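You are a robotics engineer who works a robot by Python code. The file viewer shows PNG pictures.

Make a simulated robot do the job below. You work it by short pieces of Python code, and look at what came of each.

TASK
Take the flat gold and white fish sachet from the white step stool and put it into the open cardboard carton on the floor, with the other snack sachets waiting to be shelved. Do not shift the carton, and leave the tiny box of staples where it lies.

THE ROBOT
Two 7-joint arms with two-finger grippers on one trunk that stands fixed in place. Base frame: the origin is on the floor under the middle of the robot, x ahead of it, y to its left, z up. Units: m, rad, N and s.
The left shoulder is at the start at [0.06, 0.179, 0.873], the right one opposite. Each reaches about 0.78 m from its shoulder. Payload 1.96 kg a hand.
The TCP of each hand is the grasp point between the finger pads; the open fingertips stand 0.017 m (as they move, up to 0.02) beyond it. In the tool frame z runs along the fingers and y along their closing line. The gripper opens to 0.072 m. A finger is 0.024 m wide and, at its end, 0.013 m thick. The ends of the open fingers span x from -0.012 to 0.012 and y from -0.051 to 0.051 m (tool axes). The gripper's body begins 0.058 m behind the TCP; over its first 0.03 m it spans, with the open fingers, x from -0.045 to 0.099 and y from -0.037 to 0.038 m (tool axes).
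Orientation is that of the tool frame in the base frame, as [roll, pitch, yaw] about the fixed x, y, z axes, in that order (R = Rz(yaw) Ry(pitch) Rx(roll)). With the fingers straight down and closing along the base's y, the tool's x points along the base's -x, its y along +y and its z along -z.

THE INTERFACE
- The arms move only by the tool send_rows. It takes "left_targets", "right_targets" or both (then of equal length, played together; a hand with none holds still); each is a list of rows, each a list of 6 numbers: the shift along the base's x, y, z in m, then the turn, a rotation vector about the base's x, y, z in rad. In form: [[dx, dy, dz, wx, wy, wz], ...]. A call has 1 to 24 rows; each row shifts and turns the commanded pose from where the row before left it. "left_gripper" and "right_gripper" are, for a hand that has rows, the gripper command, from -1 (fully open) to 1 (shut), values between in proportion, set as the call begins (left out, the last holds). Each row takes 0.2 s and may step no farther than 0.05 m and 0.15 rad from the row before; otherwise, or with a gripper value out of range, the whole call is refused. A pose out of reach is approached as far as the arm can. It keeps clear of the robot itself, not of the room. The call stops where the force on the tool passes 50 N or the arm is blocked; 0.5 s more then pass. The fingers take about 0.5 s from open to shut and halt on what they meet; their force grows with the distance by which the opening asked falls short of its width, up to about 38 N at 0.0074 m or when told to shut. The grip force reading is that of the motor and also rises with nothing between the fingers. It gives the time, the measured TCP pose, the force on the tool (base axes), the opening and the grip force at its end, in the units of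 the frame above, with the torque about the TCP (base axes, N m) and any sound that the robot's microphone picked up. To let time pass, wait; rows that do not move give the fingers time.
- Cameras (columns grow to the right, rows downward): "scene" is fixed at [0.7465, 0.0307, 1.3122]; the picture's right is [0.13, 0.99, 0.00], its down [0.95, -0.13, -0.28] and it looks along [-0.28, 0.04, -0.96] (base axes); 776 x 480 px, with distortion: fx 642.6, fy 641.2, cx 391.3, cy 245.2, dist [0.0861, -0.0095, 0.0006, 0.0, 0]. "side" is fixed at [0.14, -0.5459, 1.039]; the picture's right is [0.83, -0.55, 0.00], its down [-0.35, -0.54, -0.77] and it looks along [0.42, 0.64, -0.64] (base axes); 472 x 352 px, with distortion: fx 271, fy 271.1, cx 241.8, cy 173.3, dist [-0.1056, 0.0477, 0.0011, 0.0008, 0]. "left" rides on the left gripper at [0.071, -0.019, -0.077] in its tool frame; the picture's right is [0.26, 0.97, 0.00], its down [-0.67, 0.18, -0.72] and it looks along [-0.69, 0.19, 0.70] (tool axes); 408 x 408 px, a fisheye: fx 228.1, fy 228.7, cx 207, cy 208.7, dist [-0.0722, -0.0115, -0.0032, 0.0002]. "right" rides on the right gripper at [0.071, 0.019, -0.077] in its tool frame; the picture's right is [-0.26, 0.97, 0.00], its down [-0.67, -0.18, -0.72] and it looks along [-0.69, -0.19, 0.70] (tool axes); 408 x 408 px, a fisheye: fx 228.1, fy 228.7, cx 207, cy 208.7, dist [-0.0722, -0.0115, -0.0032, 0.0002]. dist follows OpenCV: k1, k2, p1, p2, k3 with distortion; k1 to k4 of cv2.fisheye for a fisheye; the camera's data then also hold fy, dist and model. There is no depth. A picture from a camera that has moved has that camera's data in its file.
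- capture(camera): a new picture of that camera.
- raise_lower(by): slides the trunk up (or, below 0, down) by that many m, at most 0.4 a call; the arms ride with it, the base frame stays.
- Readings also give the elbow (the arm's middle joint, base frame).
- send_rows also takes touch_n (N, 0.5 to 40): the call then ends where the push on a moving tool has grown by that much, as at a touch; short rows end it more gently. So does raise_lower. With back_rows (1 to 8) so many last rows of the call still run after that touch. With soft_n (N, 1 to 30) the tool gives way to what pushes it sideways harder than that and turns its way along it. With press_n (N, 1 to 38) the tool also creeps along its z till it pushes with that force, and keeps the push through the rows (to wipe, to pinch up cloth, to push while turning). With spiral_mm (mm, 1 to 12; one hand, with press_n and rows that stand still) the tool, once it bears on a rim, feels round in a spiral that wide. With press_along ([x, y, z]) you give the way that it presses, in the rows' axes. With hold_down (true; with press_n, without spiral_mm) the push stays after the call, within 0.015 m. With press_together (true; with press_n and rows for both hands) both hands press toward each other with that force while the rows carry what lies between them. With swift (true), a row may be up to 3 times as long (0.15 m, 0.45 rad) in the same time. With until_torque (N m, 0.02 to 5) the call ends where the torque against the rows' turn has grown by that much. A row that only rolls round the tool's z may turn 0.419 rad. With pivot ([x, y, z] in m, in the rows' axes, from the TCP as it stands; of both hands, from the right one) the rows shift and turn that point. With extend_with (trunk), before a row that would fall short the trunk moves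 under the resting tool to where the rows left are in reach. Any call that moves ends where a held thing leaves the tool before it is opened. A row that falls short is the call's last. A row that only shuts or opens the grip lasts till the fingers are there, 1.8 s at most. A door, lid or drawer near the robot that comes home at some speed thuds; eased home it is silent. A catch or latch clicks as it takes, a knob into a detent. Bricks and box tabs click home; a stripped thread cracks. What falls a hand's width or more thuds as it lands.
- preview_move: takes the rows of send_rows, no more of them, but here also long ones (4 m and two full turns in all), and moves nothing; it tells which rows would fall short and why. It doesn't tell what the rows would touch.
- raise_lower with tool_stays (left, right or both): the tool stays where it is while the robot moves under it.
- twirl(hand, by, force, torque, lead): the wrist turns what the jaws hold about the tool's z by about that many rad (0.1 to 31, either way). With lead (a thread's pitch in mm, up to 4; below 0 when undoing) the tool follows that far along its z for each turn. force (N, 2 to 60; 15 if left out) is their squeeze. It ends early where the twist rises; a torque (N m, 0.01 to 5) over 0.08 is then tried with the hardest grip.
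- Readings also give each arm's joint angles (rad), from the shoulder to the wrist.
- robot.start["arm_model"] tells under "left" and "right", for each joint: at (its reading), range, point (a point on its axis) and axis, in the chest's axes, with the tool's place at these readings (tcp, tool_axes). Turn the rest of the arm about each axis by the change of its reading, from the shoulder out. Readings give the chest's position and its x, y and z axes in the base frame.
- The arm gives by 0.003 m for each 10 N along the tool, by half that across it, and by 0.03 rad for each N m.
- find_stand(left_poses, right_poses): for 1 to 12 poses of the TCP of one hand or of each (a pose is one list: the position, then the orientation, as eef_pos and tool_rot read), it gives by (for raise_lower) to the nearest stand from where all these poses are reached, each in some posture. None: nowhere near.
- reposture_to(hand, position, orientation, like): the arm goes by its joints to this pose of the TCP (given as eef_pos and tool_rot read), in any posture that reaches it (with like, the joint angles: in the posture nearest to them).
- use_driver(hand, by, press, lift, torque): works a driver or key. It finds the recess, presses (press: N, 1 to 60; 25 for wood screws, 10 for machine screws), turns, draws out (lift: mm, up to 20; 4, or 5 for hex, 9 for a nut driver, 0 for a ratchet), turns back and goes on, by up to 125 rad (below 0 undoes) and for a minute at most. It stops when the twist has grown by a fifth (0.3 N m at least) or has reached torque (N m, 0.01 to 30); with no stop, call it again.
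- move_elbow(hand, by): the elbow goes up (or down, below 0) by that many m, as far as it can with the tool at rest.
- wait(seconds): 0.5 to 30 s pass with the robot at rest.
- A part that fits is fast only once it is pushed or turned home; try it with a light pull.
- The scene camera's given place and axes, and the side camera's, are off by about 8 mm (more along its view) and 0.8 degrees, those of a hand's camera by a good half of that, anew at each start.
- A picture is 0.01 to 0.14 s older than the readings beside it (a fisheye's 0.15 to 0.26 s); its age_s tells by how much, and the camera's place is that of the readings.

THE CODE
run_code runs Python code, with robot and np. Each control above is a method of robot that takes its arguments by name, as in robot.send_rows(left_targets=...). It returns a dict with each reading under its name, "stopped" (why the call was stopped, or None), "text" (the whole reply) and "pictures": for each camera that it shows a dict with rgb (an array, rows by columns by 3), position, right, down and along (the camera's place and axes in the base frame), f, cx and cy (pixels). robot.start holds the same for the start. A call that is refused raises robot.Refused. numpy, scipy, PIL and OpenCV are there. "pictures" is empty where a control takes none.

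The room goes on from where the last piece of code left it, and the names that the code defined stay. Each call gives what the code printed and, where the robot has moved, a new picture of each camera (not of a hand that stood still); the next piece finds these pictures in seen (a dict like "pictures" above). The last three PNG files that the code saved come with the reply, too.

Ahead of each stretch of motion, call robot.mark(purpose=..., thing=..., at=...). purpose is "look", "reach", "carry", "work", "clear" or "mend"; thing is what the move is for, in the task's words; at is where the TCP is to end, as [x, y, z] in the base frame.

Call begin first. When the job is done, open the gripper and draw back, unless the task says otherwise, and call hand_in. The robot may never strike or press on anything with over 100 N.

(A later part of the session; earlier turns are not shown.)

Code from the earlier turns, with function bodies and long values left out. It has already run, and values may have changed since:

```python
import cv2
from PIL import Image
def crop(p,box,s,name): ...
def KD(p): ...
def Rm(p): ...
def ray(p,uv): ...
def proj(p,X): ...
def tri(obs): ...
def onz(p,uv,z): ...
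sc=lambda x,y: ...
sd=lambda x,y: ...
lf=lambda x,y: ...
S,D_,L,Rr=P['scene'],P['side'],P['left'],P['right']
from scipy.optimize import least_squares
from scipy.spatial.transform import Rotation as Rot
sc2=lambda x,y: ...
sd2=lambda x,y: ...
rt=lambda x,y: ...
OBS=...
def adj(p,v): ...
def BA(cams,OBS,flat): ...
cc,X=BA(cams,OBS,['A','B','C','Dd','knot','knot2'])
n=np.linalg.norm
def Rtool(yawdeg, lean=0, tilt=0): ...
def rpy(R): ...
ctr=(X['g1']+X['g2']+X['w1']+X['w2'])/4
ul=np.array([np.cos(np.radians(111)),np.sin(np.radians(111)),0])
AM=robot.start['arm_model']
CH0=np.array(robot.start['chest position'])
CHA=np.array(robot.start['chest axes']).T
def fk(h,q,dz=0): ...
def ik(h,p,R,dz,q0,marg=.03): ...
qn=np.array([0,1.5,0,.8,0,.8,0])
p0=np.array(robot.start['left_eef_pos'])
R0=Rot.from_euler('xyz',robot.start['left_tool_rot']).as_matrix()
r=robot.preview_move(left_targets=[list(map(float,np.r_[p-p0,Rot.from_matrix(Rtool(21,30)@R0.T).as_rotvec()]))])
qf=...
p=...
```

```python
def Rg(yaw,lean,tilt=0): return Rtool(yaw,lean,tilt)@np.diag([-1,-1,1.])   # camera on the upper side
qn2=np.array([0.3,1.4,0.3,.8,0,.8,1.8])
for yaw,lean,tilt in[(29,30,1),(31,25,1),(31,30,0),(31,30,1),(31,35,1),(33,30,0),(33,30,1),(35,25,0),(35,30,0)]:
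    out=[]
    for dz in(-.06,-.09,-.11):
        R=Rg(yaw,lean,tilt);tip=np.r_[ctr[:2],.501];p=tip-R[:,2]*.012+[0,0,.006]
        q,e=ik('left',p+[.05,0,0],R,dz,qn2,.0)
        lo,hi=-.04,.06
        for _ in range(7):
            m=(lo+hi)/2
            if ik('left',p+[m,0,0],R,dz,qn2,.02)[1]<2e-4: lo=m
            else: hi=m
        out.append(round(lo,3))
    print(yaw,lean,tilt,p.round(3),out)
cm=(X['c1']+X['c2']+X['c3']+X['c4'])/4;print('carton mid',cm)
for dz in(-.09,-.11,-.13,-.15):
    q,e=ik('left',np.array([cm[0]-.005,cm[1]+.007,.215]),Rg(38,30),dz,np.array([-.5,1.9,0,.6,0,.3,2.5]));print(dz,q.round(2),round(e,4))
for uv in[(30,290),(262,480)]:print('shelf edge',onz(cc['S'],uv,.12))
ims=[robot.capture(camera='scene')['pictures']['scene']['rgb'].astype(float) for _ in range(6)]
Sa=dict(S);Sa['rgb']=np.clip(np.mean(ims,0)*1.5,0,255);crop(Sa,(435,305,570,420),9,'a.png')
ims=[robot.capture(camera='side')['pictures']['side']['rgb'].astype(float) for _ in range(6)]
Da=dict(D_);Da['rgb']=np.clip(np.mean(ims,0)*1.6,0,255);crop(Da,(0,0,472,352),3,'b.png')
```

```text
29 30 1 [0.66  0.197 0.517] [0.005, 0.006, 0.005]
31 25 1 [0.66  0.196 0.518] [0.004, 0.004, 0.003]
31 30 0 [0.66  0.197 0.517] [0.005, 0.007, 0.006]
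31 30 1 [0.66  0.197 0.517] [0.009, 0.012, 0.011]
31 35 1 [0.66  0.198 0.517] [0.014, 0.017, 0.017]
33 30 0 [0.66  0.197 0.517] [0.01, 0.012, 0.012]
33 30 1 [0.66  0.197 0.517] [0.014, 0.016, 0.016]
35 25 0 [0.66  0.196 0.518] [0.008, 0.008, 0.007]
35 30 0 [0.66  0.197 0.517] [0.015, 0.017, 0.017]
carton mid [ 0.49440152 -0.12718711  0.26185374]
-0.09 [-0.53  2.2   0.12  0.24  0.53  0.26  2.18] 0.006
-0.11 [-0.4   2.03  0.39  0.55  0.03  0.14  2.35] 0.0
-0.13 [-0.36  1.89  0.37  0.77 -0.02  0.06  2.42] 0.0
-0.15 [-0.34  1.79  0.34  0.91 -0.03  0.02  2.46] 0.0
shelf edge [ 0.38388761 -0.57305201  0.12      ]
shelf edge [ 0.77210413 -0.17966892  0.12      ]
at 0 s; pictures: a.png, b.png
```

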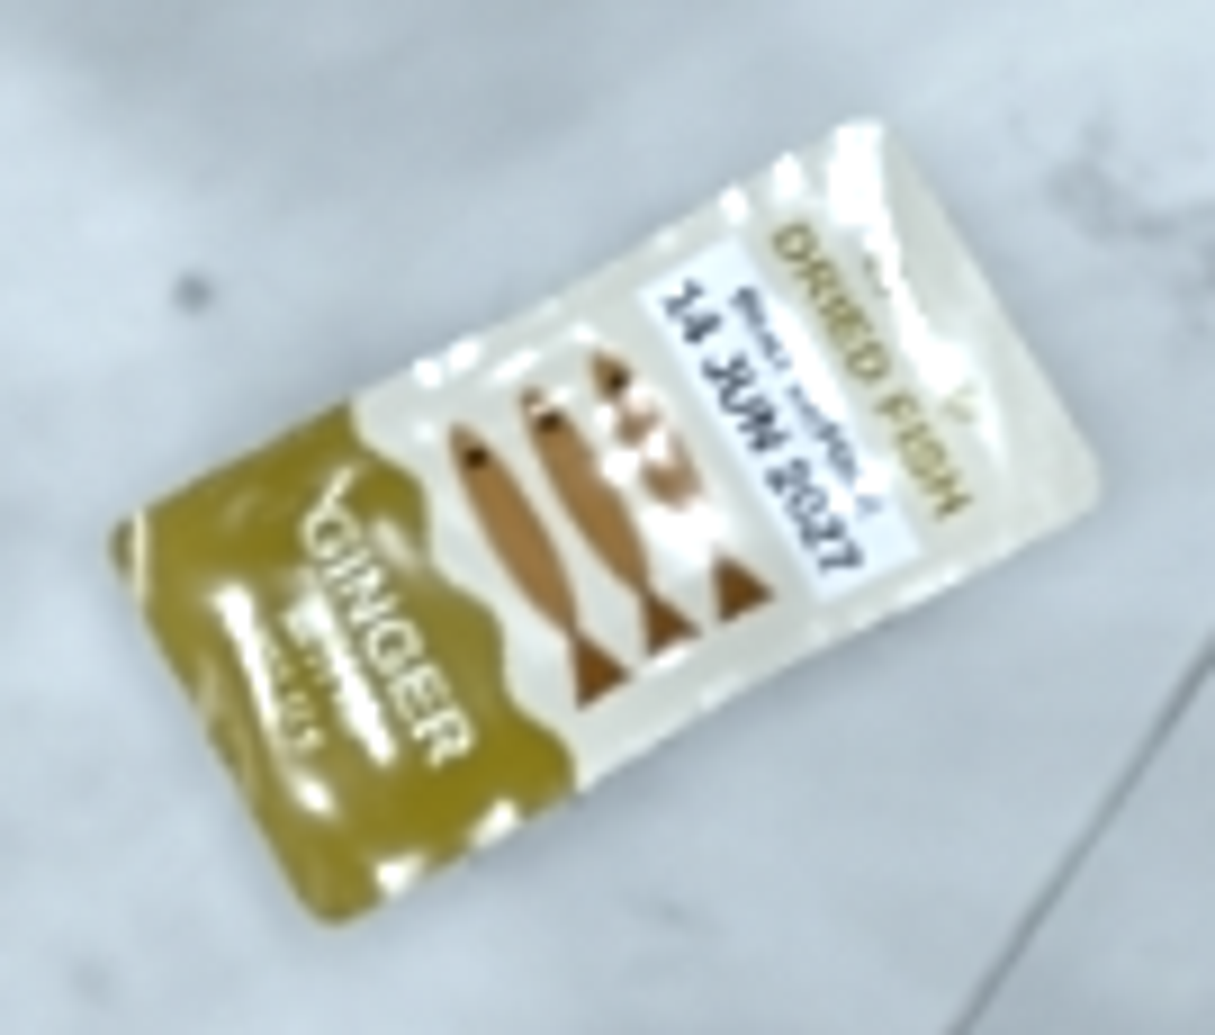

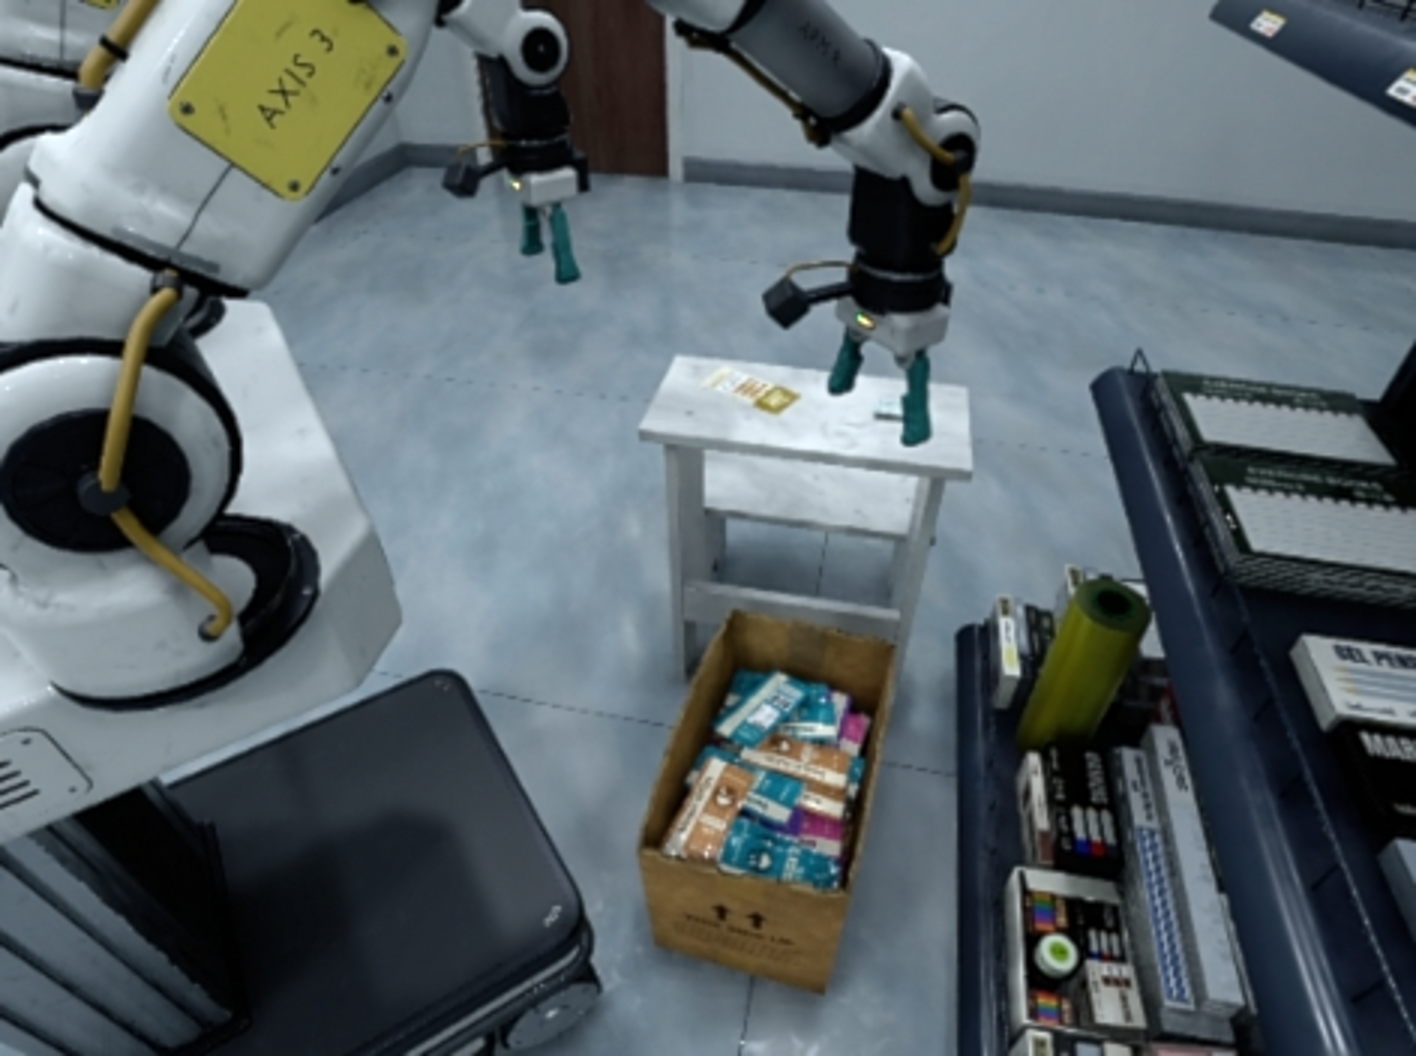

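```python
def pose(r): return np.array(r['left_eef_pos']),Rot.from_euler('xyz',r['left_tool_rot']).as_matrix()
def rows_from(ps,Rs):
    return [list(map(float,np.r_[ps[i+1]-ps[i],Rot.from_matrix(Rs[i+1]@Rs[i].T).as_rotvec()])) for i in range(len(ps)-1)]
def ease(N,k=2):
    v=np.ones(N)
    for i in range(min(k,N//2)): v[i]=v[-1-i]=(i+1)/(k+1)
    return np.r_[0,np.cumsum(v)]/v.sum()
def line(p0,R0,p1,R1,N):
    s=ease(N);w=Rot.from_matrix(R1@R0.T).as_rotvec()
    return [p0+(p1-p0)*t for t in s],[Rot.from_rotvec(w*t).as_matrix()@R0 for t in s]
RG=Rg(32,31,.5);pg=np.r_[ctr[:2],.507]-RG[:,2]*.012
ppre=pg-RG[:,2]*.04
print(pg,ppre,ik('left',ppre,RG,-.11,qn2,.02))
robot.mark(purpose='reach',thing='gold and white fish sachet',at=list(map(float,ppre)))
r=robot.raise_lower(by=-.11);print(r['text'])
p0,R0=pose(r)
rows=rows_from(*line(p0,R0,ppre,RG,18))
print(np.abs(n(np.array(rows)[:,3:],axis=1)).max())
print(robot.preview_move(left_targets=rows+[list(map(float,np.r_[pg-ppre,0,0,0]))])['text'])
```

```text
[0.659872   0.19731113 0.51728562] [0.64870112 0.21462366 0.551571  ] (array([0.43266066, 1.19847238, 0.45529534, 0.94915244, 0.12473467,
       0.87403243, 1.76250096]), np.float64(3.1828536710383666e-07))
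time: 1.9
left_eef_pos: [0.4206, 0.1976, 0.6271]
left_tool_rot: [3.141, -0.002, 3.141]
left_wrist_force: [-0.7, -0.3, 0.7]
left_torque: [0.0, -0.02, -0.01]
left_grip_width: 0.0717
left_gripper_force: 0.1
left_joint angles: [0.031, 0.293, -0.021, 2.053, 0.009, 0.794, -0.058]
left_elbow: [0.1732, 0.1811, 1.0099]
right_eef_pos: [0.5328, -0.167, 0.6072]
right_tool_rot: [3.14, -0.001, 3.139]
right_wrist_force: [0.1, -0.2, 0.4]
right_torque: [-0.03, -0.01, 0.01]
right_grip_width: 0.0722
right_gripper_force: 0.1
right_joint angles: [-0.093, 0.688, -0.093, 1.503, 0.072, 0.953, -0.021]
right_elbow: [0.2569, -0.1628, 0.9493]
trunk travel left (down, up): [-0.308, 0.682]
chest position: [0.002, -0.0003, 0.7629]
chest axes: [[1.0, 0.0, -0.0021], [0.0, 1.0, -0.0001], [0.0021, 0.0001, 1.0]]
0.13547146164358598
every row is in reach
at 2 s; pictures: scene, right, left, side
```

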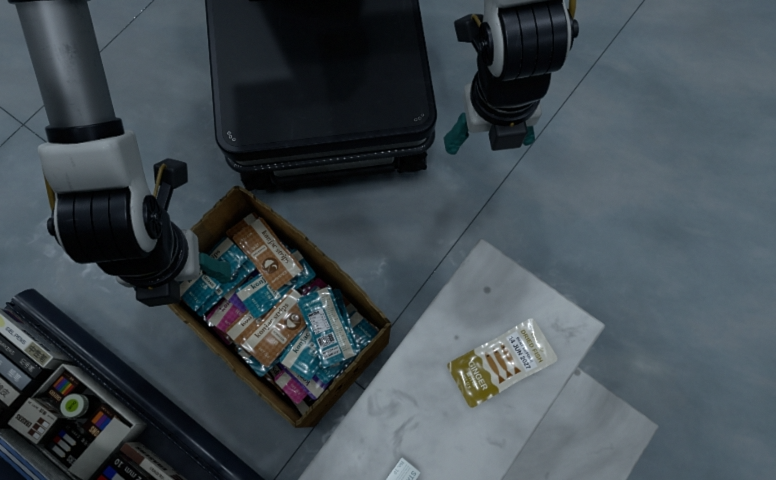

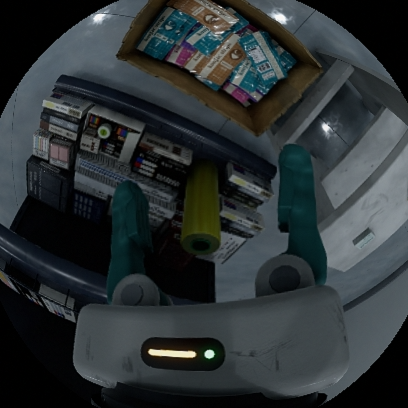

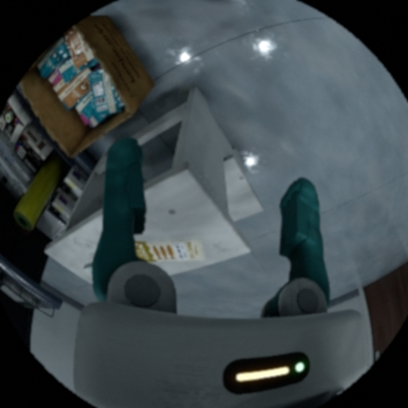

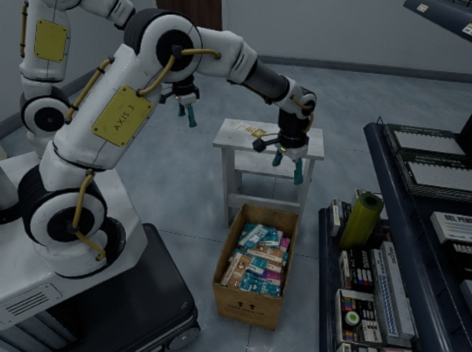

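```python
seen1=seen
r=robot.send_rows(left_targets=rows,left_gripper=-1);print(r['text'])
p,R=pose(r);print(p-ppre,Rot.from_matrix(R@RG.T).as_rotvec())
```

```text
time: 6.6
left_eef_pos: [0.6479, 0.2151, 0.5526]
left_tool_rot: [-3.134, -0.537, -1.018]
left_wrist_force: [-0.2, 0.3, -0.6]
left_torque: [0.02, -0.05, 0.04]
left_grip_width: 0.0717
left_gripper_force: 0.0
left_joint angles: [0.325, 1.147, 0.222, 0.969, 0.396, 0.894, 1.648]
left_elbow: [0.3105, 0.2511, 0.8435]
right_eef_pos: [0.5326, -0.1667, 0.6073]
right_tool_rot: [3.14, -0.001, 3.139]
right_wrist_force: [0.4, 0.2, 0.9]
right_torque: [-0.02, -0.02, 0.01]
right_grip_width: 0.0722
right_gripper_force: 0.0
right_joint angles: [-0.094, 0.684, -0.093, 1.508, 0.072, 0.951, -0.019]
right_elbow: [0.2569, -0.1628, 0.9493]
left joints allow a turn about the tool's z of: [5.061, -1.396]
trunk travel left (down, up): [-0.308, 0.682]
chest position: [0.0025, -0.0001, 0.7629]
chest axes: [[1.0, 0.0, -0.0028], [0.0, 1.0, -0.0004], [0.0028, 0.0004, 1.0]]
[-0.00080112  0.00047634  0.001029  ] [ 0.00226191  0.00400642 -0.00179407]
at 7 s; pictures: scene, left, side
```

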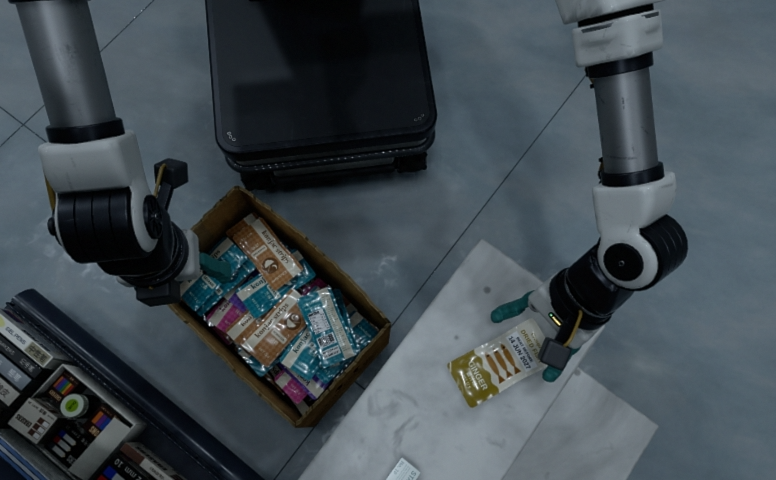

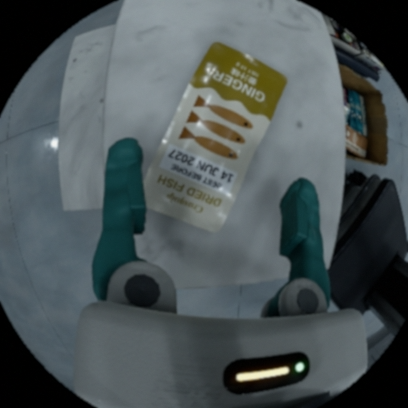

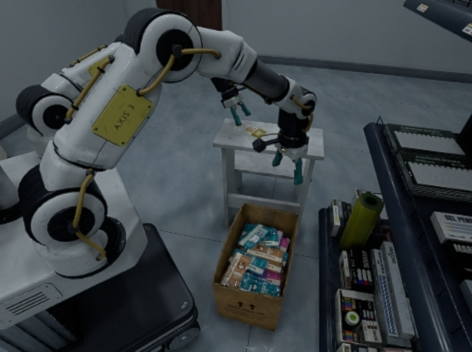

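```python
def avg(cam,k=5,g=1.4):
    ps=[robot.capture(camera=cam)['pictures'][cam] for _ in range(k)]
    q=dict(ps[-1]);q['rgb']=np.clip(np.mean([a['rgb'].astype(float) for a in ps],0)*g,0,255);return q
L2=avg('left');p2,R2=pose(r)
crop(L2,(90,25,340,275),5,'a.png')
print('cam in tool',R2.T@(L2['position']-p2))
def ortho(pic,c,ex,ey,half=.1,res=.0002):
    g=np.arange(-half,half,res);U,V=np.meshgrid(g,g)
    W=c+U[...,None]*ex+V[...,None]*ey
    uv=proj(pic,W.reshape(-1,3)).reshape(len(g),len(g),2).astype(np.float32)
    return cv2.remap(np.asarray(pic['rgb']).astype(np.uint8),uv[...,0],uv[...,1],cv2.INTER_CUBIC)
ey_=RG[:,1].copy();ey_[2]=0;ey_/=n(ey_);eb=np.cross(ey_,[0,0,1.])
o=ortho(L2,np.r_[ctr[:2],.502],ey_,eb)
for x in(-.036,0,.036):cv2.line(o,(int(500+x/.0002),0),(int(500+x/.0002),999),(255,0,0),1)
cv2.line(o,(0,500),(999,500),(255,0,0),1)
Image.fromarray(o).save('b.png');print(ey_,eb)
im=np.array(Image.open('a.png'))
for s in(-1,1):
    for (x,y,z) in[(.012,.036,0),(.012,.036,.017),(-.012,.036,.017),(.012,.051,.017),(0,.038,.017),(.012,.036,-.02),(-.012,.036,-.02),(-.012,.036,0)]:
        u=proj(L2,p2+R2@np.array([x,s*y,z]))[0];cv2.circle(im,(int((u[0]-90+.5)*5),int((u[1]-25+.5)*5)),4,(255,0,0),-1)
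Image.fromarray(im).save('a.png')
```

```text
cam in tool [ 0.07082599 -0.01851752 -0.0769852 ]
[-0.8480481  -0.52991926  0.        ] [-0.52991926  0.8480481   0.        ]
at 7 s; pictures: b.png, a.png
```

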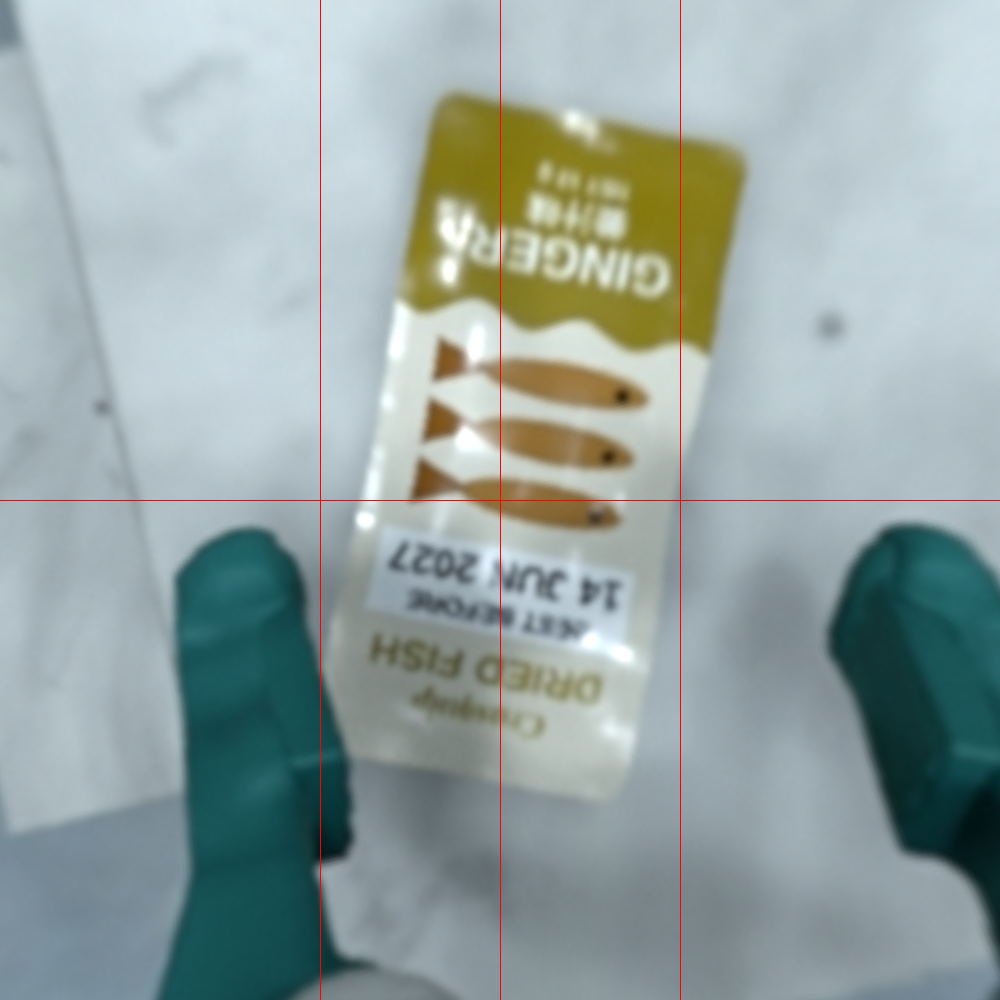

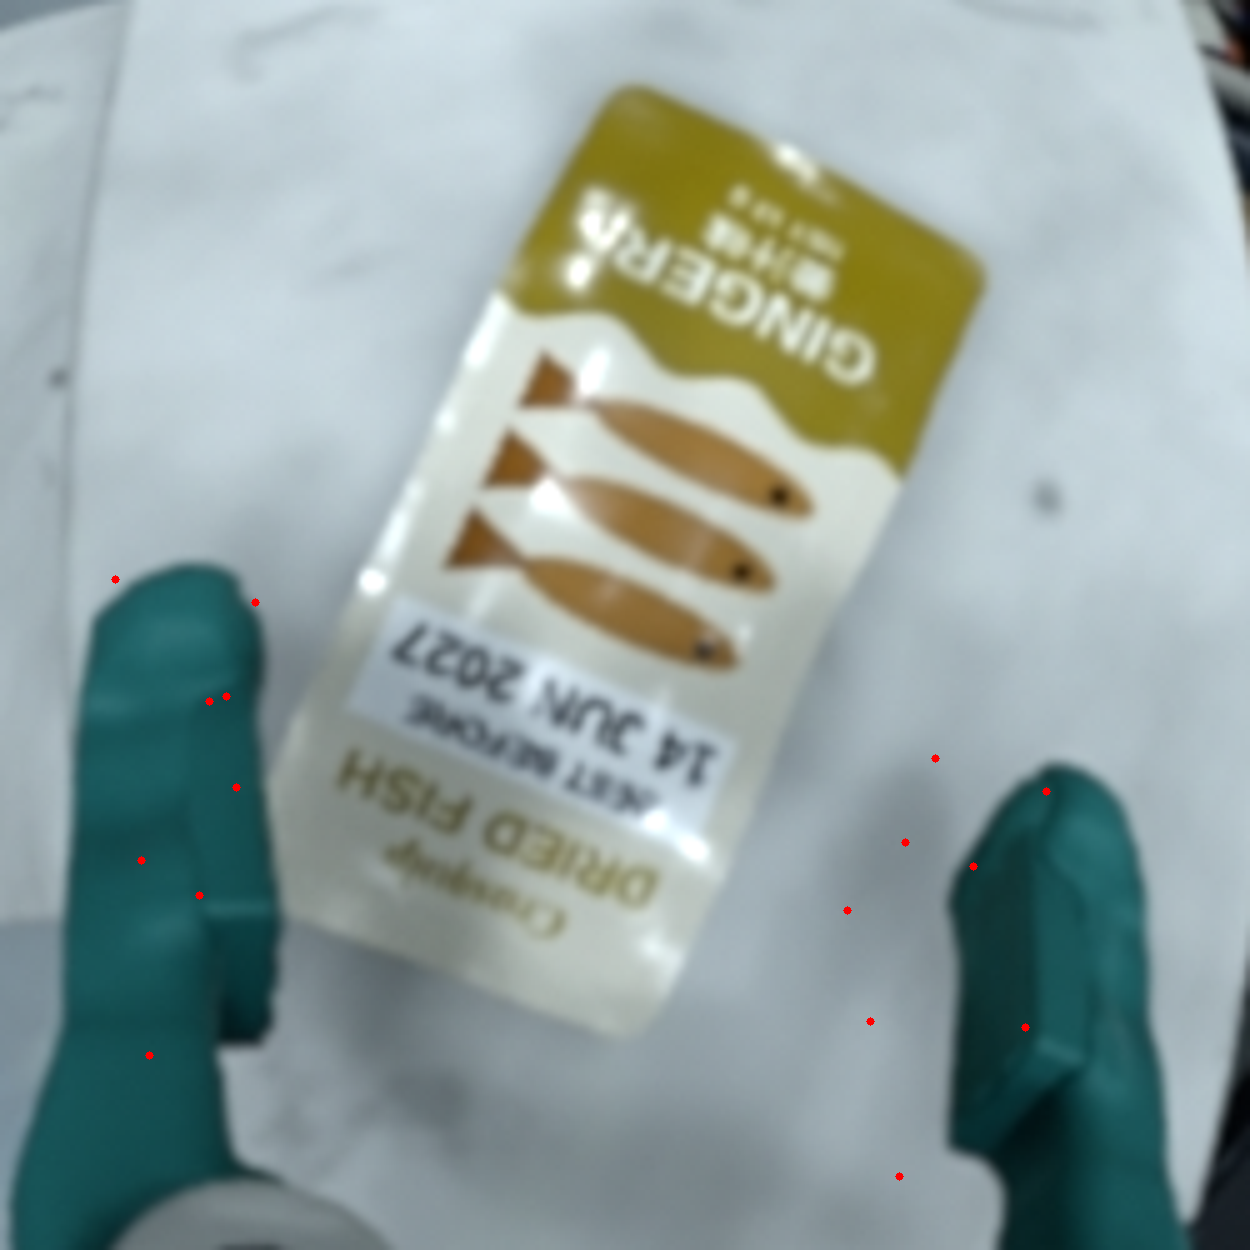

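```python
crop(L2,(0,0,408,408),3,'a.png')
S2=avg('scene');crop(S2,(435,270,600,420),8,'b.png')
L1=dict(seen1['left']);L1['rgb']=np.clip(L1['rgb']*1.4,0,255);crop(L1,(40,130,280,300),5,'c.png')
```

```text
at 7 s; pictures: a.png, b.png, c.png
```

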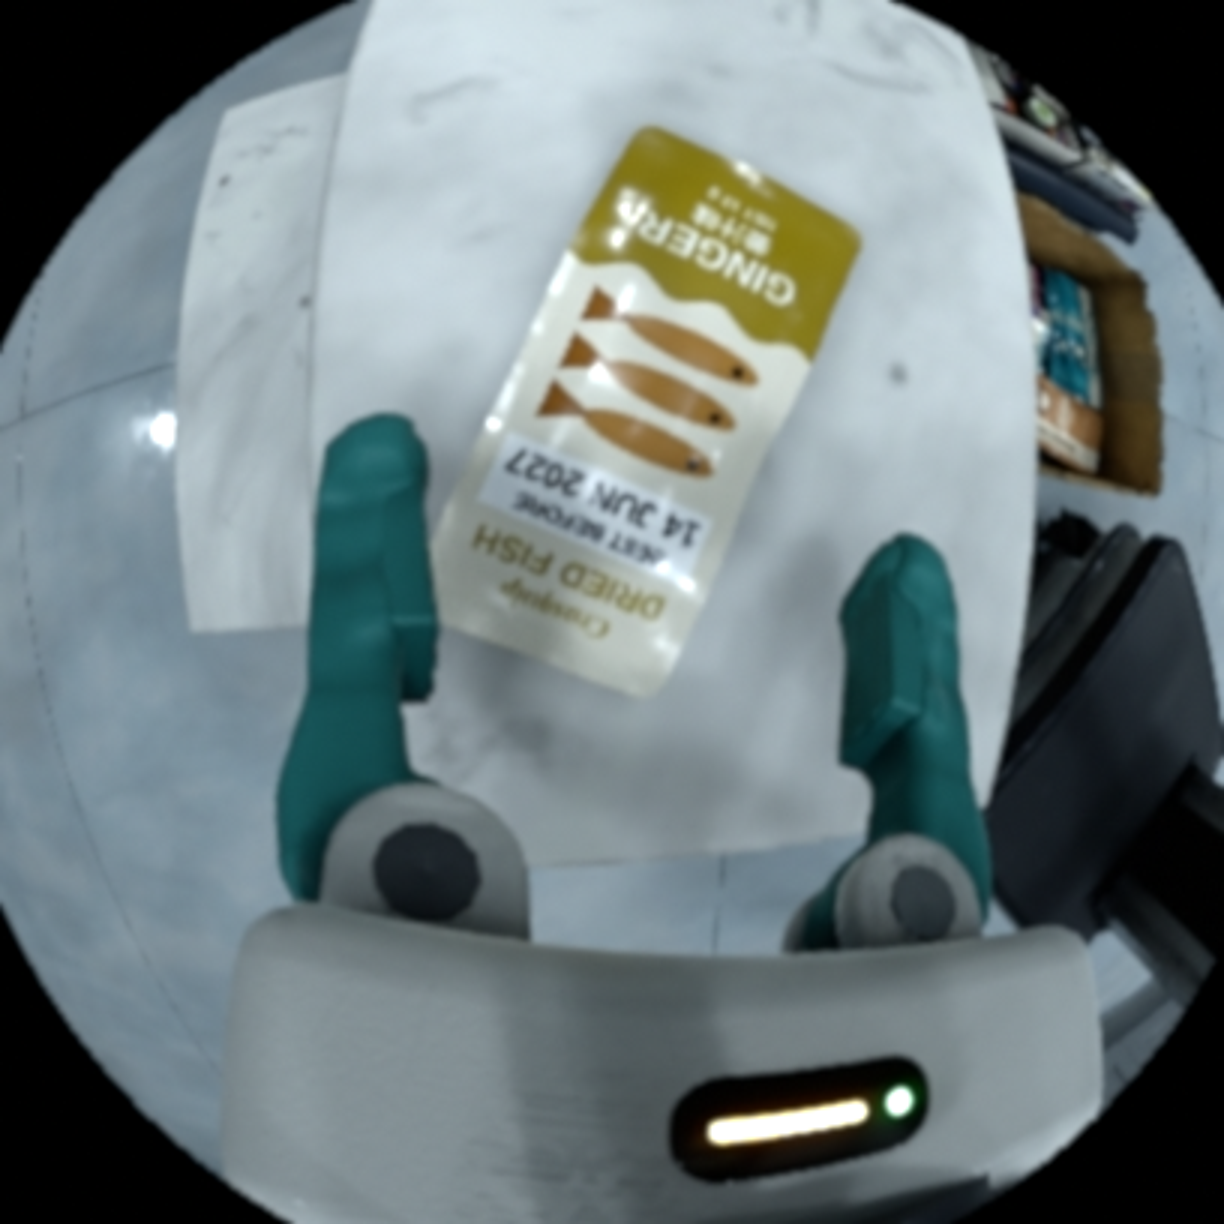

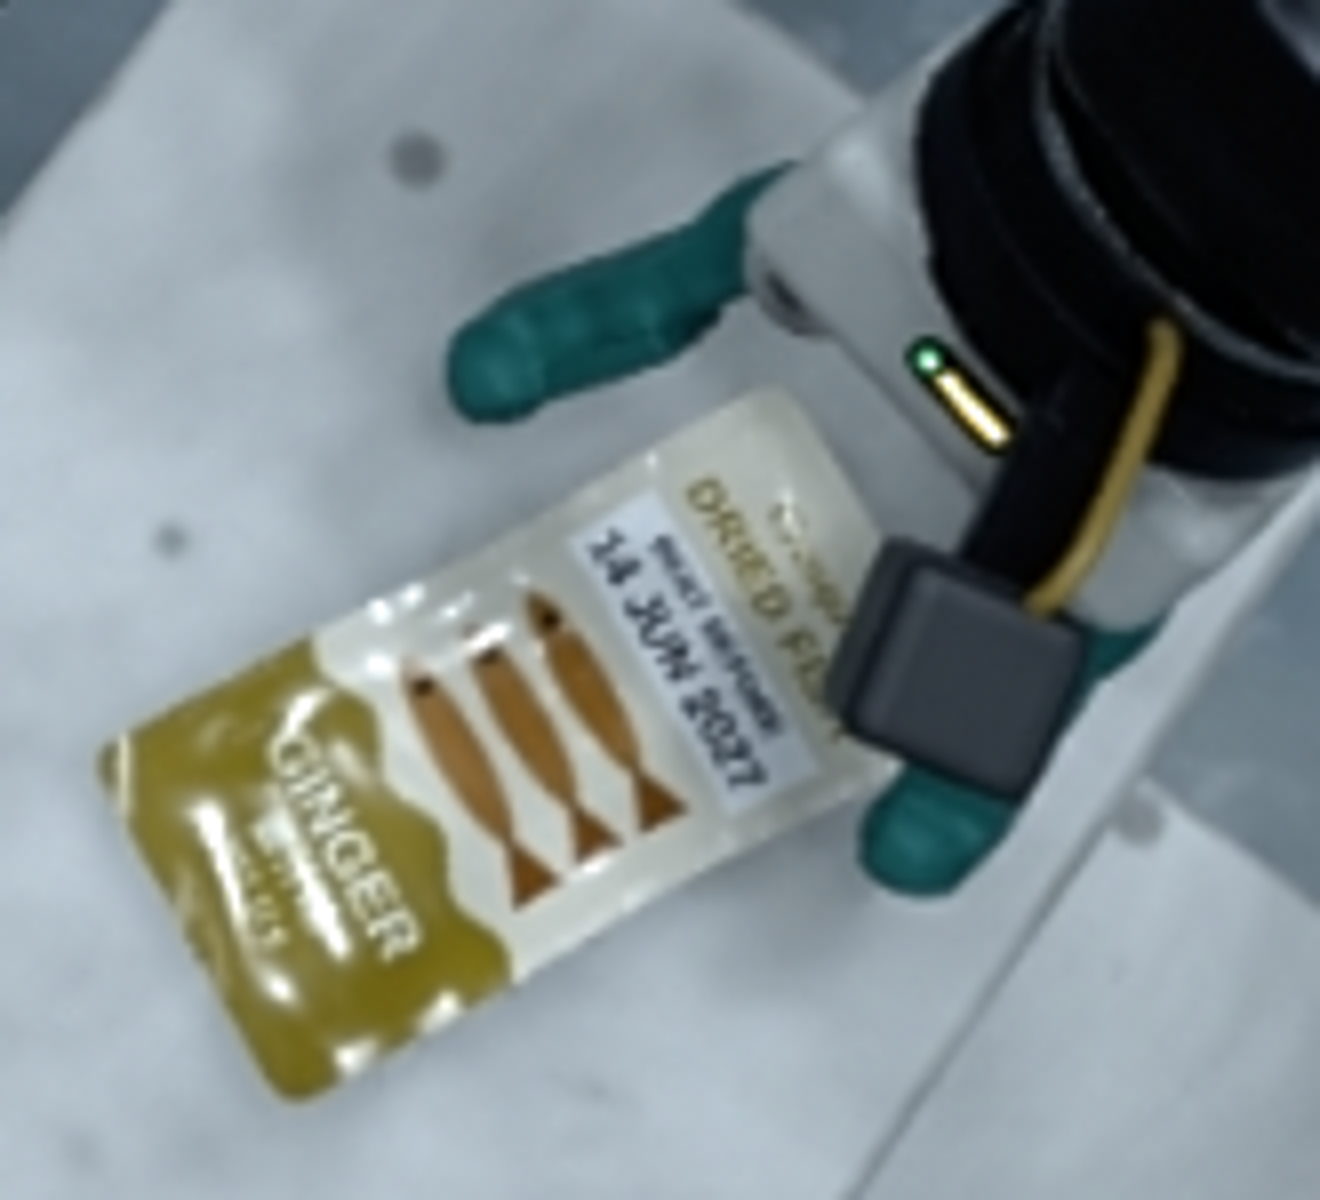

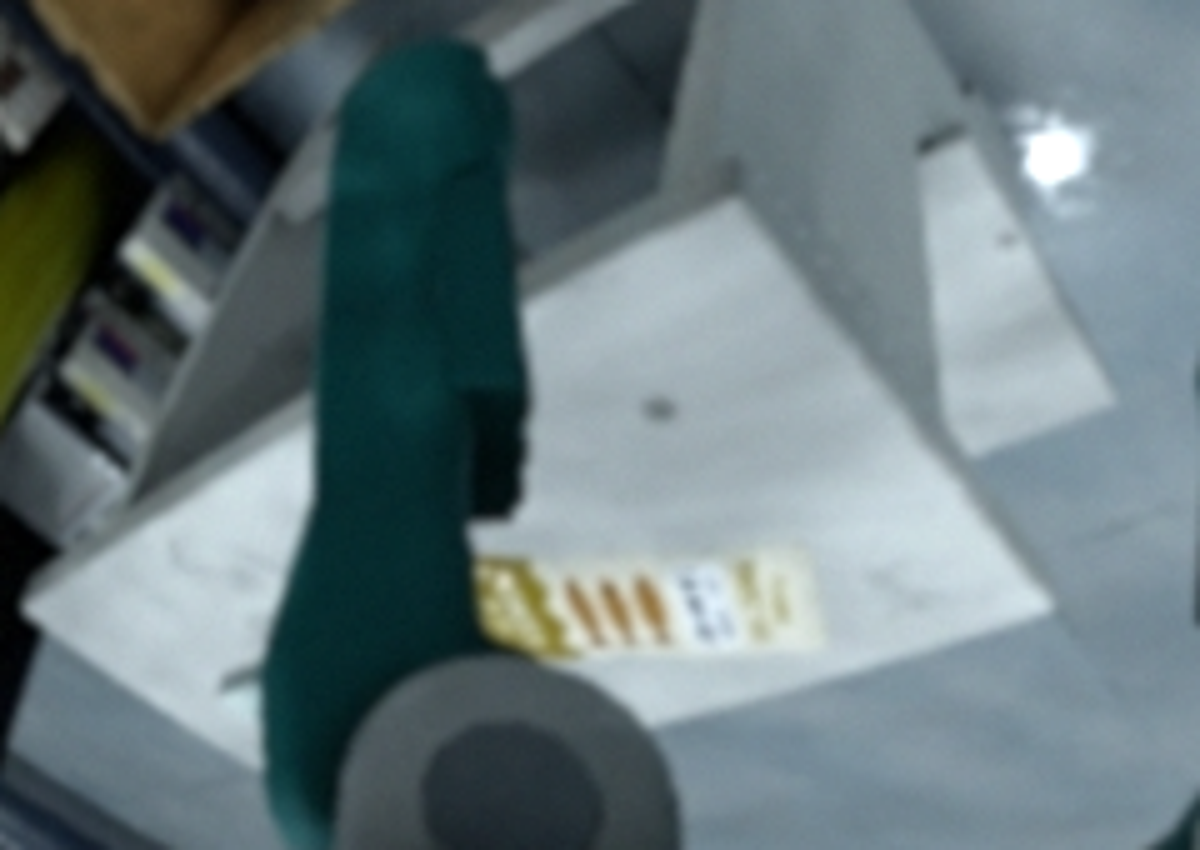

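```python
l2=lambda x,y:(90+x/5-.5,25+y/5-.5)
l2f=lambda x,y:(x/3-.5,y/3-.5)
l1=lambda x,y:(40+x/5-.5,130+y/5-.5)
s9=lambda x,y:(435+x/9-.5,305+y/9-.5)
s8=lambda x,y:(435+x/8-.5,270+y/8-.5)
O={k:dict(v) for k,v in OBS.items()}
O['A']['L1']=l1(738,196);O['B']['L1']=l1(1055,605);O['Dd']['L1']=l1(18,606);O['knot']['L1']=l1(659,409);O['c3']['L1']=l1(155,138)
O['w1']['L1']=l1(808,549);O['w2']['L1']=l1(828,645)
O['knot2']['L2']=l2(1046,497);O['knot2']['S']=s9(191,292)
O['g2']['L2']=l2(620,72);O['g1']['L2']=l2(998,262);O['w1']['L2']=l2(643,1048)
O['g1']['S']=s9(101,529);O['g2']['S']=s9(322,935);O['w1']['S']=s8(780,378)
O['e1']={'S':s9(476,456),'L2':l2(779,496)};O['e2']={'S':s9(548,420),'L2':l2(740,571)};O['e3']={'S':s9(616,379),'L2':l2(703,651)}
O['bn']={'S':s9(350,402),'L2':l2(903,480)};O['bf']={'S':s9(578,793),'L2':l2(497,290),'L1':l1(582,657),'L':lf(618,722)}
O['t1']={'S':s9(580,711),'L2':l2(543,350)};O['t3']={'S':s9(775,595),'L2':l2(443,568)}
O['step']={'S':sc(1195,824),'L':lf(1083,578),'L1':l1(1115,402),'L2':l2f(190,632)}
O['c1']['L2']=l2f(1160,492);O['c2']['L2']=l2f(1146,279)
C={'S':S,'D':D_,'R':Rr,'L':L,'L1':seen1['left'],'L2':L2}
grp={'S':0,'D':1,'R':2,'L':3,'L1':3,'L2':3}
def adjc(p,v):
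    M=Rm(p).T;return adj(p,np.r_[M@v[:3],M@v[3:]])
SYM=[(l2(205,908),l2(1040,1045)),(l2(266,1042),l2(950,1145)),(l2f(427,871),l2f(922,903))]
pk=list(O);X0=np.array([tri([(C[c],uv) for c,uv in O[k].items()])[0] for k in pk])
flat=['A','B','C','Dd','knot','knot2']
def unpack(x): return x[:24].reshape(4,6),x[24:36].reshape(4,3),x[36:].reshape(-1,3)
def res(x):
    cv,F,Xs=unpack(x);r=[];c_={c:adjc(C[c],cv[grp[c]]) for c in C}
    for c in C:
        ids=[i for i,k in enumerate(pk) if c in O[k]]
        r+=list(((proj(c_[c],Xs[ids])-np.array([O[pk[i]][c] for i in ids]))/.7).ravel())
    for i in range(4):
        s=1 if i<2 else .6
        r+=list(cv[i,:3]/(np.array([.006,.006,.01])*s))+list(cv[i,3:]/(.009*s))
    for i,(a,b) in enumerate(SYM):
        r+=list((proj(c_['L2'],p2+R2@(F[i]*[1,-1,1]))[0]-a)/.8)+list((proj(c_['L2'],p2+R2@F[i])[0]-b)/.8)
    r+=[(F[0,1]-.036)/.0015,(F[1,1]-F[0,1])/.0005,(F[0,0]+F[1,0])/.001,(F[0,2]-F[1,2])/.0007,(F[0,0]-.011)/.002]
    led=p2+R2@F[3];r+=list((proj(c_['L2'],led)[0]-l2f(899,1101))/.7)+list((proj(c_['S'],led)[0]-s8(928,359))/.5)
    z=np.array([Xs[pk.index(k),2] for k in flat]);r+=list((z-z.mean())/.0007)
    return np.array(r)
o=least_squares(res,np.r_[np.zeros(24),[.011,.036,-.02,-.011,.036,-.02,.02,.035,-.05,.03,.012,-.075],X0.ravel()],loss='soft_l1',x_scale=.01)
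cv,F,Xs=unpack(o.x);print(o.cost,len(o.fun));print(cv.round(4));print(F.round(4))
X=dict(zip(pk,Xs));c_={c:adjc(C[c],cv[grp[c]]) for c in C}
for k in X:print(k,X[k].round(4))
print('cam in tool',R2.T@(c_['L2']['position']-p2))
ctr2=(X['g1']+X['g2']+X['w1']+X['w2'])/4
print(ctr2,n(X['bn']-X['bf']),n(X['g1']-X['g2']),n(X['g1']-X['w1']),'tool-y offset',(ctr2-p2)@R2[:,1])
d=X['w1']+X['w2']-X['g1']-X['g2'];print(np.degrees(np.arctan2(d[1],d[0])))
o=ortho(c_['L2'],ctr2,ey_,eb)
for x in(-.036,0,.036):cv2.line(o,(int(500+x/.0002),0),(int(500+x/.0002),999),(255,0,0),1)
cv2.line(o,(0,500),(999,500),(255,0,0),1)
Image.fromarray(o).save('b.png')
```

```text
89.2503031848144 233
[[ 0.0038 -0.0138  0.0159  0.0016  0.0081 -0.0015]
 [ 0.0007 -0.0019 -0.0095  0.0009  0.0036 -0.0006]
 [ 0.0005  0.0016 -0.0004  0.0006  0.0007  0.0013]
 [-0.0045  0.0023  0.0076 -0.0084 -0.0026  0.0081]]
[[ 0.0068  0.0315 -0.0225]
 [-0.0067  0.0296 -0.023 ]
 [ 0.0121  0.0233 -0.0531]
 [ 0.0247  0.008  -0.0739]]
A [0.5034 0.1927 0.5016]
B [0.6341 0.3233 0.5018]
C [0.9148 0.0431 0.502 ]
Dd [ 0.7803 -0.0896  0.5019]
knot [0.5725 0.1867 0.5025]
knot2 [0.6265 0.1384 0.5023]
g1 [0.6571 0.1199 0.5071]
g2 [0.7128 0.1405 0.5061]
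w1 [0.6144 0.2357 0.5076]
w2 [0.6689 0.2563 0.5049]
c1 [ 0.2918 -0.1622  0.2692]
c2 [ 0.4374 -0.3156  0.2681]
c3 [ 0.6973 -0.0991  0.2648]
c4 [0.5581 0.0678 0.2599]
logo1 [ 0.4195 -0.1272  0.2034]
logo2 [ 0.5206 -0.0989  0.1902]
logo3 [ 0.4091 -0.2114  0.199 ]
qr [ 0.5604 -0.0453  0.1915]
stap [0.7745 0.0706 0.5125]
e1 [0.6539 0.1719 0.5079]
e2 [0.6503 0.1826 0.5072]
e3 [0.646  0.1931 0.5053]
bn [0.6439 0.1566 0.5065]
bf [0.6987 0.1776 0.5062]
t1 [0.6884 0.1797 0.5065]
t3 [0.677  0.2086 0.5066]
step [0.7683 0.455  0.2559]
cam in tool [ 0.06289518 -0.0210016  -0.07334968]
[0.66330561 0.1880983  0.50640437] 0.05867849128236631 0.05942555221679647 0.12341540612783969 tool-y offset 0.0014886912943832904
110.49154326860064
at 7 s; pictures: b.png
```

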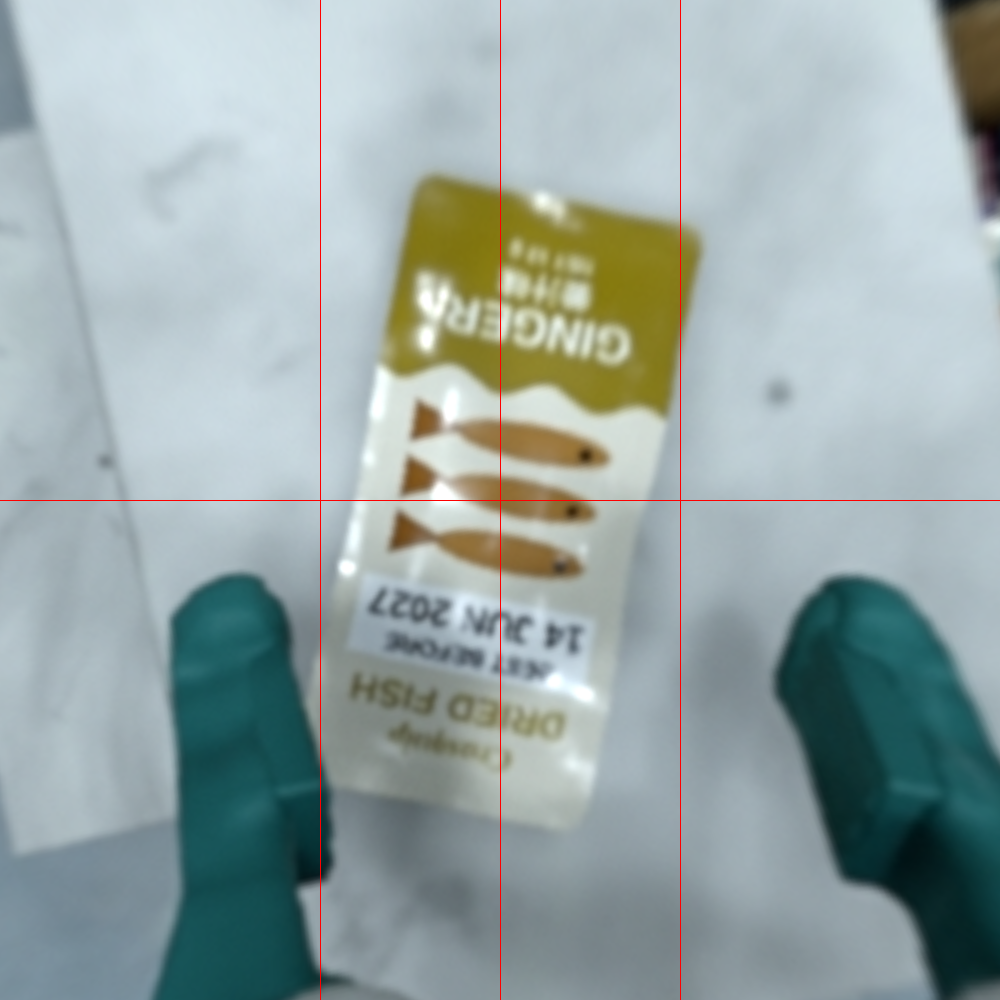

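```python
xs=np.r_[cv.ravel(),F.ravel(),Xs.ravel()]
def res2(x):
    r=res(x);k=len(r)-len(flat)-4-5;r[k]=0;r[k+4]=0;r[k+1]*=.5;return r
o=least_squares(res2,xs,loss='soft_l1',x_scale=.01)
cv,F,Xs=unpack(o.x);print(o.cost);print(cv.round(4));print(F.round(4));print(o.fun[-51:].round(1))
X=dict(zip(pk,Xs));c_={c:adjc(C[c],cv[grp[c]]) for c in C}
for k in O:
    for c in O[k]:
        e=proj(c_[c],X[k])[0]-O[k][c]
        if n(e)>1.5:print(k,c,e.round(1))
ctr2=(X['g1']+X['g2']+X['w1']+X['w2'])/4
print('stool z',np.mean([X[k][2] for k in flat]),'cam in tool',R2.T@(c_['L2']['position']-p2))
print(ctr2,n(X['bn']-X['bf']),n(X['g1']-X['g2']),n(X['g1']-X['w1']),'tool-y offset',(ctr2-p2)@R2[:,1],'tool y',R2[:,1])
for yaw,lean,tilt in[(32,31,0),(30,31,0),(29,32,0),(28,33,0),(27,33,0)]:
    Rn=Rg(yaw,lean,tilt);pn=np.r_[ctr2[:2],.507]-Rn[:,2]*.012
    print(yaw,lean,tilt,[round(ik('left',pn+[0,0,h],Rn,-.11,np.array(r['left_joint angles']),.01)[1],4) for h in(0,.02,.04)],robot.preview_move(left_targets=rows_from(*line(ppre,RG,pn,Rn,4)))['text'])
```

```text
82.2997134467885
[[ 0.005  -0.0132  0.0187  0.0013  0.0069 -0.0021]
 [ 0.001  -0.0017 -0.0071  0.0003  0.0035 -0.0014]
 [ 0.001   0.0008  0.001   0.0005  0.0013  0.0006]
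 [-0.0049  0.0021  0.0096 -0.0065 -0.0018  0.0072]]
[[ 0.005   0.0319 -0.0205]
 [-0.005   0.0275 -0.0233]
 [ 0.0108  0.0233 -0.0515]
 [ 0.0235  0.0079 -0.0722]]
[ 0.8 -2.2  1.9  0.1  0.8 -0.2  0.2 -0.3 -0.7  0.   0.4 -0.2  0.3  0.2
  0.2  0.1  0.2  0.1 -1.4  0.6  1.6 -1.2 -0.3  1.3  1.6 -0.2  0.9  1.7
 -1.3 -0.3 -1.  -0.3  0.  -0.   0.   0.1  0.  -4.4  0.   4.   0.   0.
 -0.   0.  -0.  -0.6 -0.4  0.  -0.2  0.7  0.4]
c4 L [-15.8  21.3]
stool z 0.5006062978706847 cam in tool [ 0.0615304  -0.02103702 -0.07180944]
[0.66339121 0.18824215 0.50489283] 0.05855593841415677 0.05929608258445855 0.12306623587349393 tool-y offset 0.0013498685708602548 tool y [-0.84899565 -0.52835956 -0.0065239 ]
32 31 0 [np.float64(0.0), np.float64(0.0), np.float64(0.0)] every row is in reach
30 31 0 [np.float64(0.0), np.float64(0.0), np.float64(0.0)] every row is in reach
29 32 0 [np.float64(0.0), np.float64(0.0), np.float64(0.0002)] every row is in reach
28 33 0 [np.float64(0.0), np.float64(0.0), np.float64(0.0012)] every row is in reach
27 33 0 [np.float64(0.0004), np.float64(0.0014), np.float64(0.0029)] every row is in reach
at 7 s; pictures: scene, side
```

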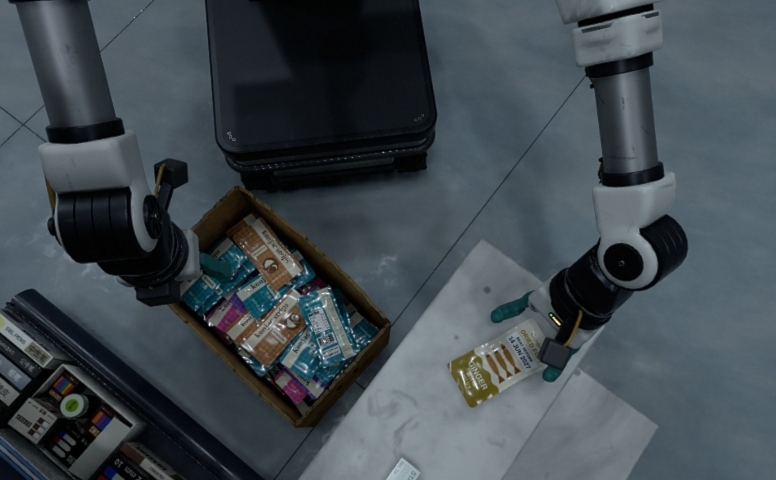

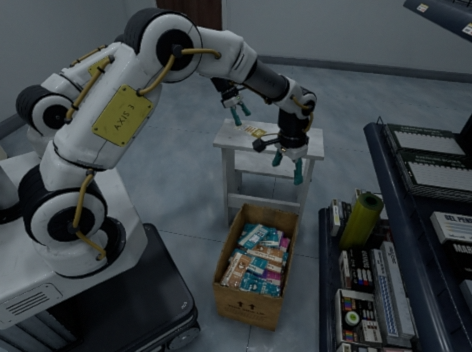

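```python
del O['c4']['L']
def res3(x):
    r=res(x);k=len(r)-len(flat)-4-5;r[k:k+5]=0;r[k-8:k-4]*=.2;return r
o=least_squares(res3,o.x,loss='soft_l1',x_scale=.01)
cv,F,Xs=unpack(o.x);print(o.cost);print(cv.round(4));print(F.round(4))
X=dict(zip(pk,Xs));c_={c:adjc(C[c],cv[grp[c]]) for c in C}
ctr2=(X['g1']+X['g2']+X['w1']+X['w2'])/4
print('stool z',np.mean([X[k][2] for k in flat]),'cam in tool',R2.T@(c_['L2']['position']-p2))
print(ctr2,n(X['bn']-X['bf']),n(X['g1']-X['g2']),n(X['g1']-X['w1']),'tool-y offset',(ctr2-p2)@R2[:,1])
def overlay(pic,cam,box,s,name,p,R):
    crop(pic,box,s,name);im=np.array(Image.open(name))
    for sg in(-1,1):
        pts=[(x,sg*y,.017) for x,y in[(.012,.038),(.012,.051),(-.012,.051),(-.012,.038)]]
        u=(proj(cam,p+np.array(pts)@R.T)-box[:2]+.5)*s
        cv2.polylines(im,[u.astype(np.int32)],True,(255,0,0),1)
    Image.fromarray(im).save(name)
overlay(L2,c_['L2'],(90,25,340,275),4,'a.png',p2,R2);overlay(S2,c_['S'],(435,270,600,420),6,'b.png',p2,R2)
```

```text
20.352069883302534
[[ 0.0054 -0.0136  0.0182  0.0008  0.0062 -0.0021]
 [ 0.0009 -0.0015 -0.0066  0.0007  0.0039 -0.0021]
 [ 0.001   0.0008  0.0009 -0.0003  0.0012  0.0004]
 [-0.005   0.0021  0.0094 -0.0062 -0.0013  0.0074]]
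[[ 0.0037  0.0328 -0.0192]
 [-0.0041  0.0272 -0.024 ]
 [ 0.0106  0.0235 -0.0515]
 [ 0.0235  0.0078 -0.0724]]
stool z 0.5005332568946335 cam in tool [ 0.06163071 -0.02120552 -0.0719673 ]
[0.6634761  0.1882332  0.50489218] 0.05861661647684132 0.05933540661228039 0.12321411740777977 tool-y offset 0.0012825249854449131
at 7 s; pictures: a.png, b.png
```

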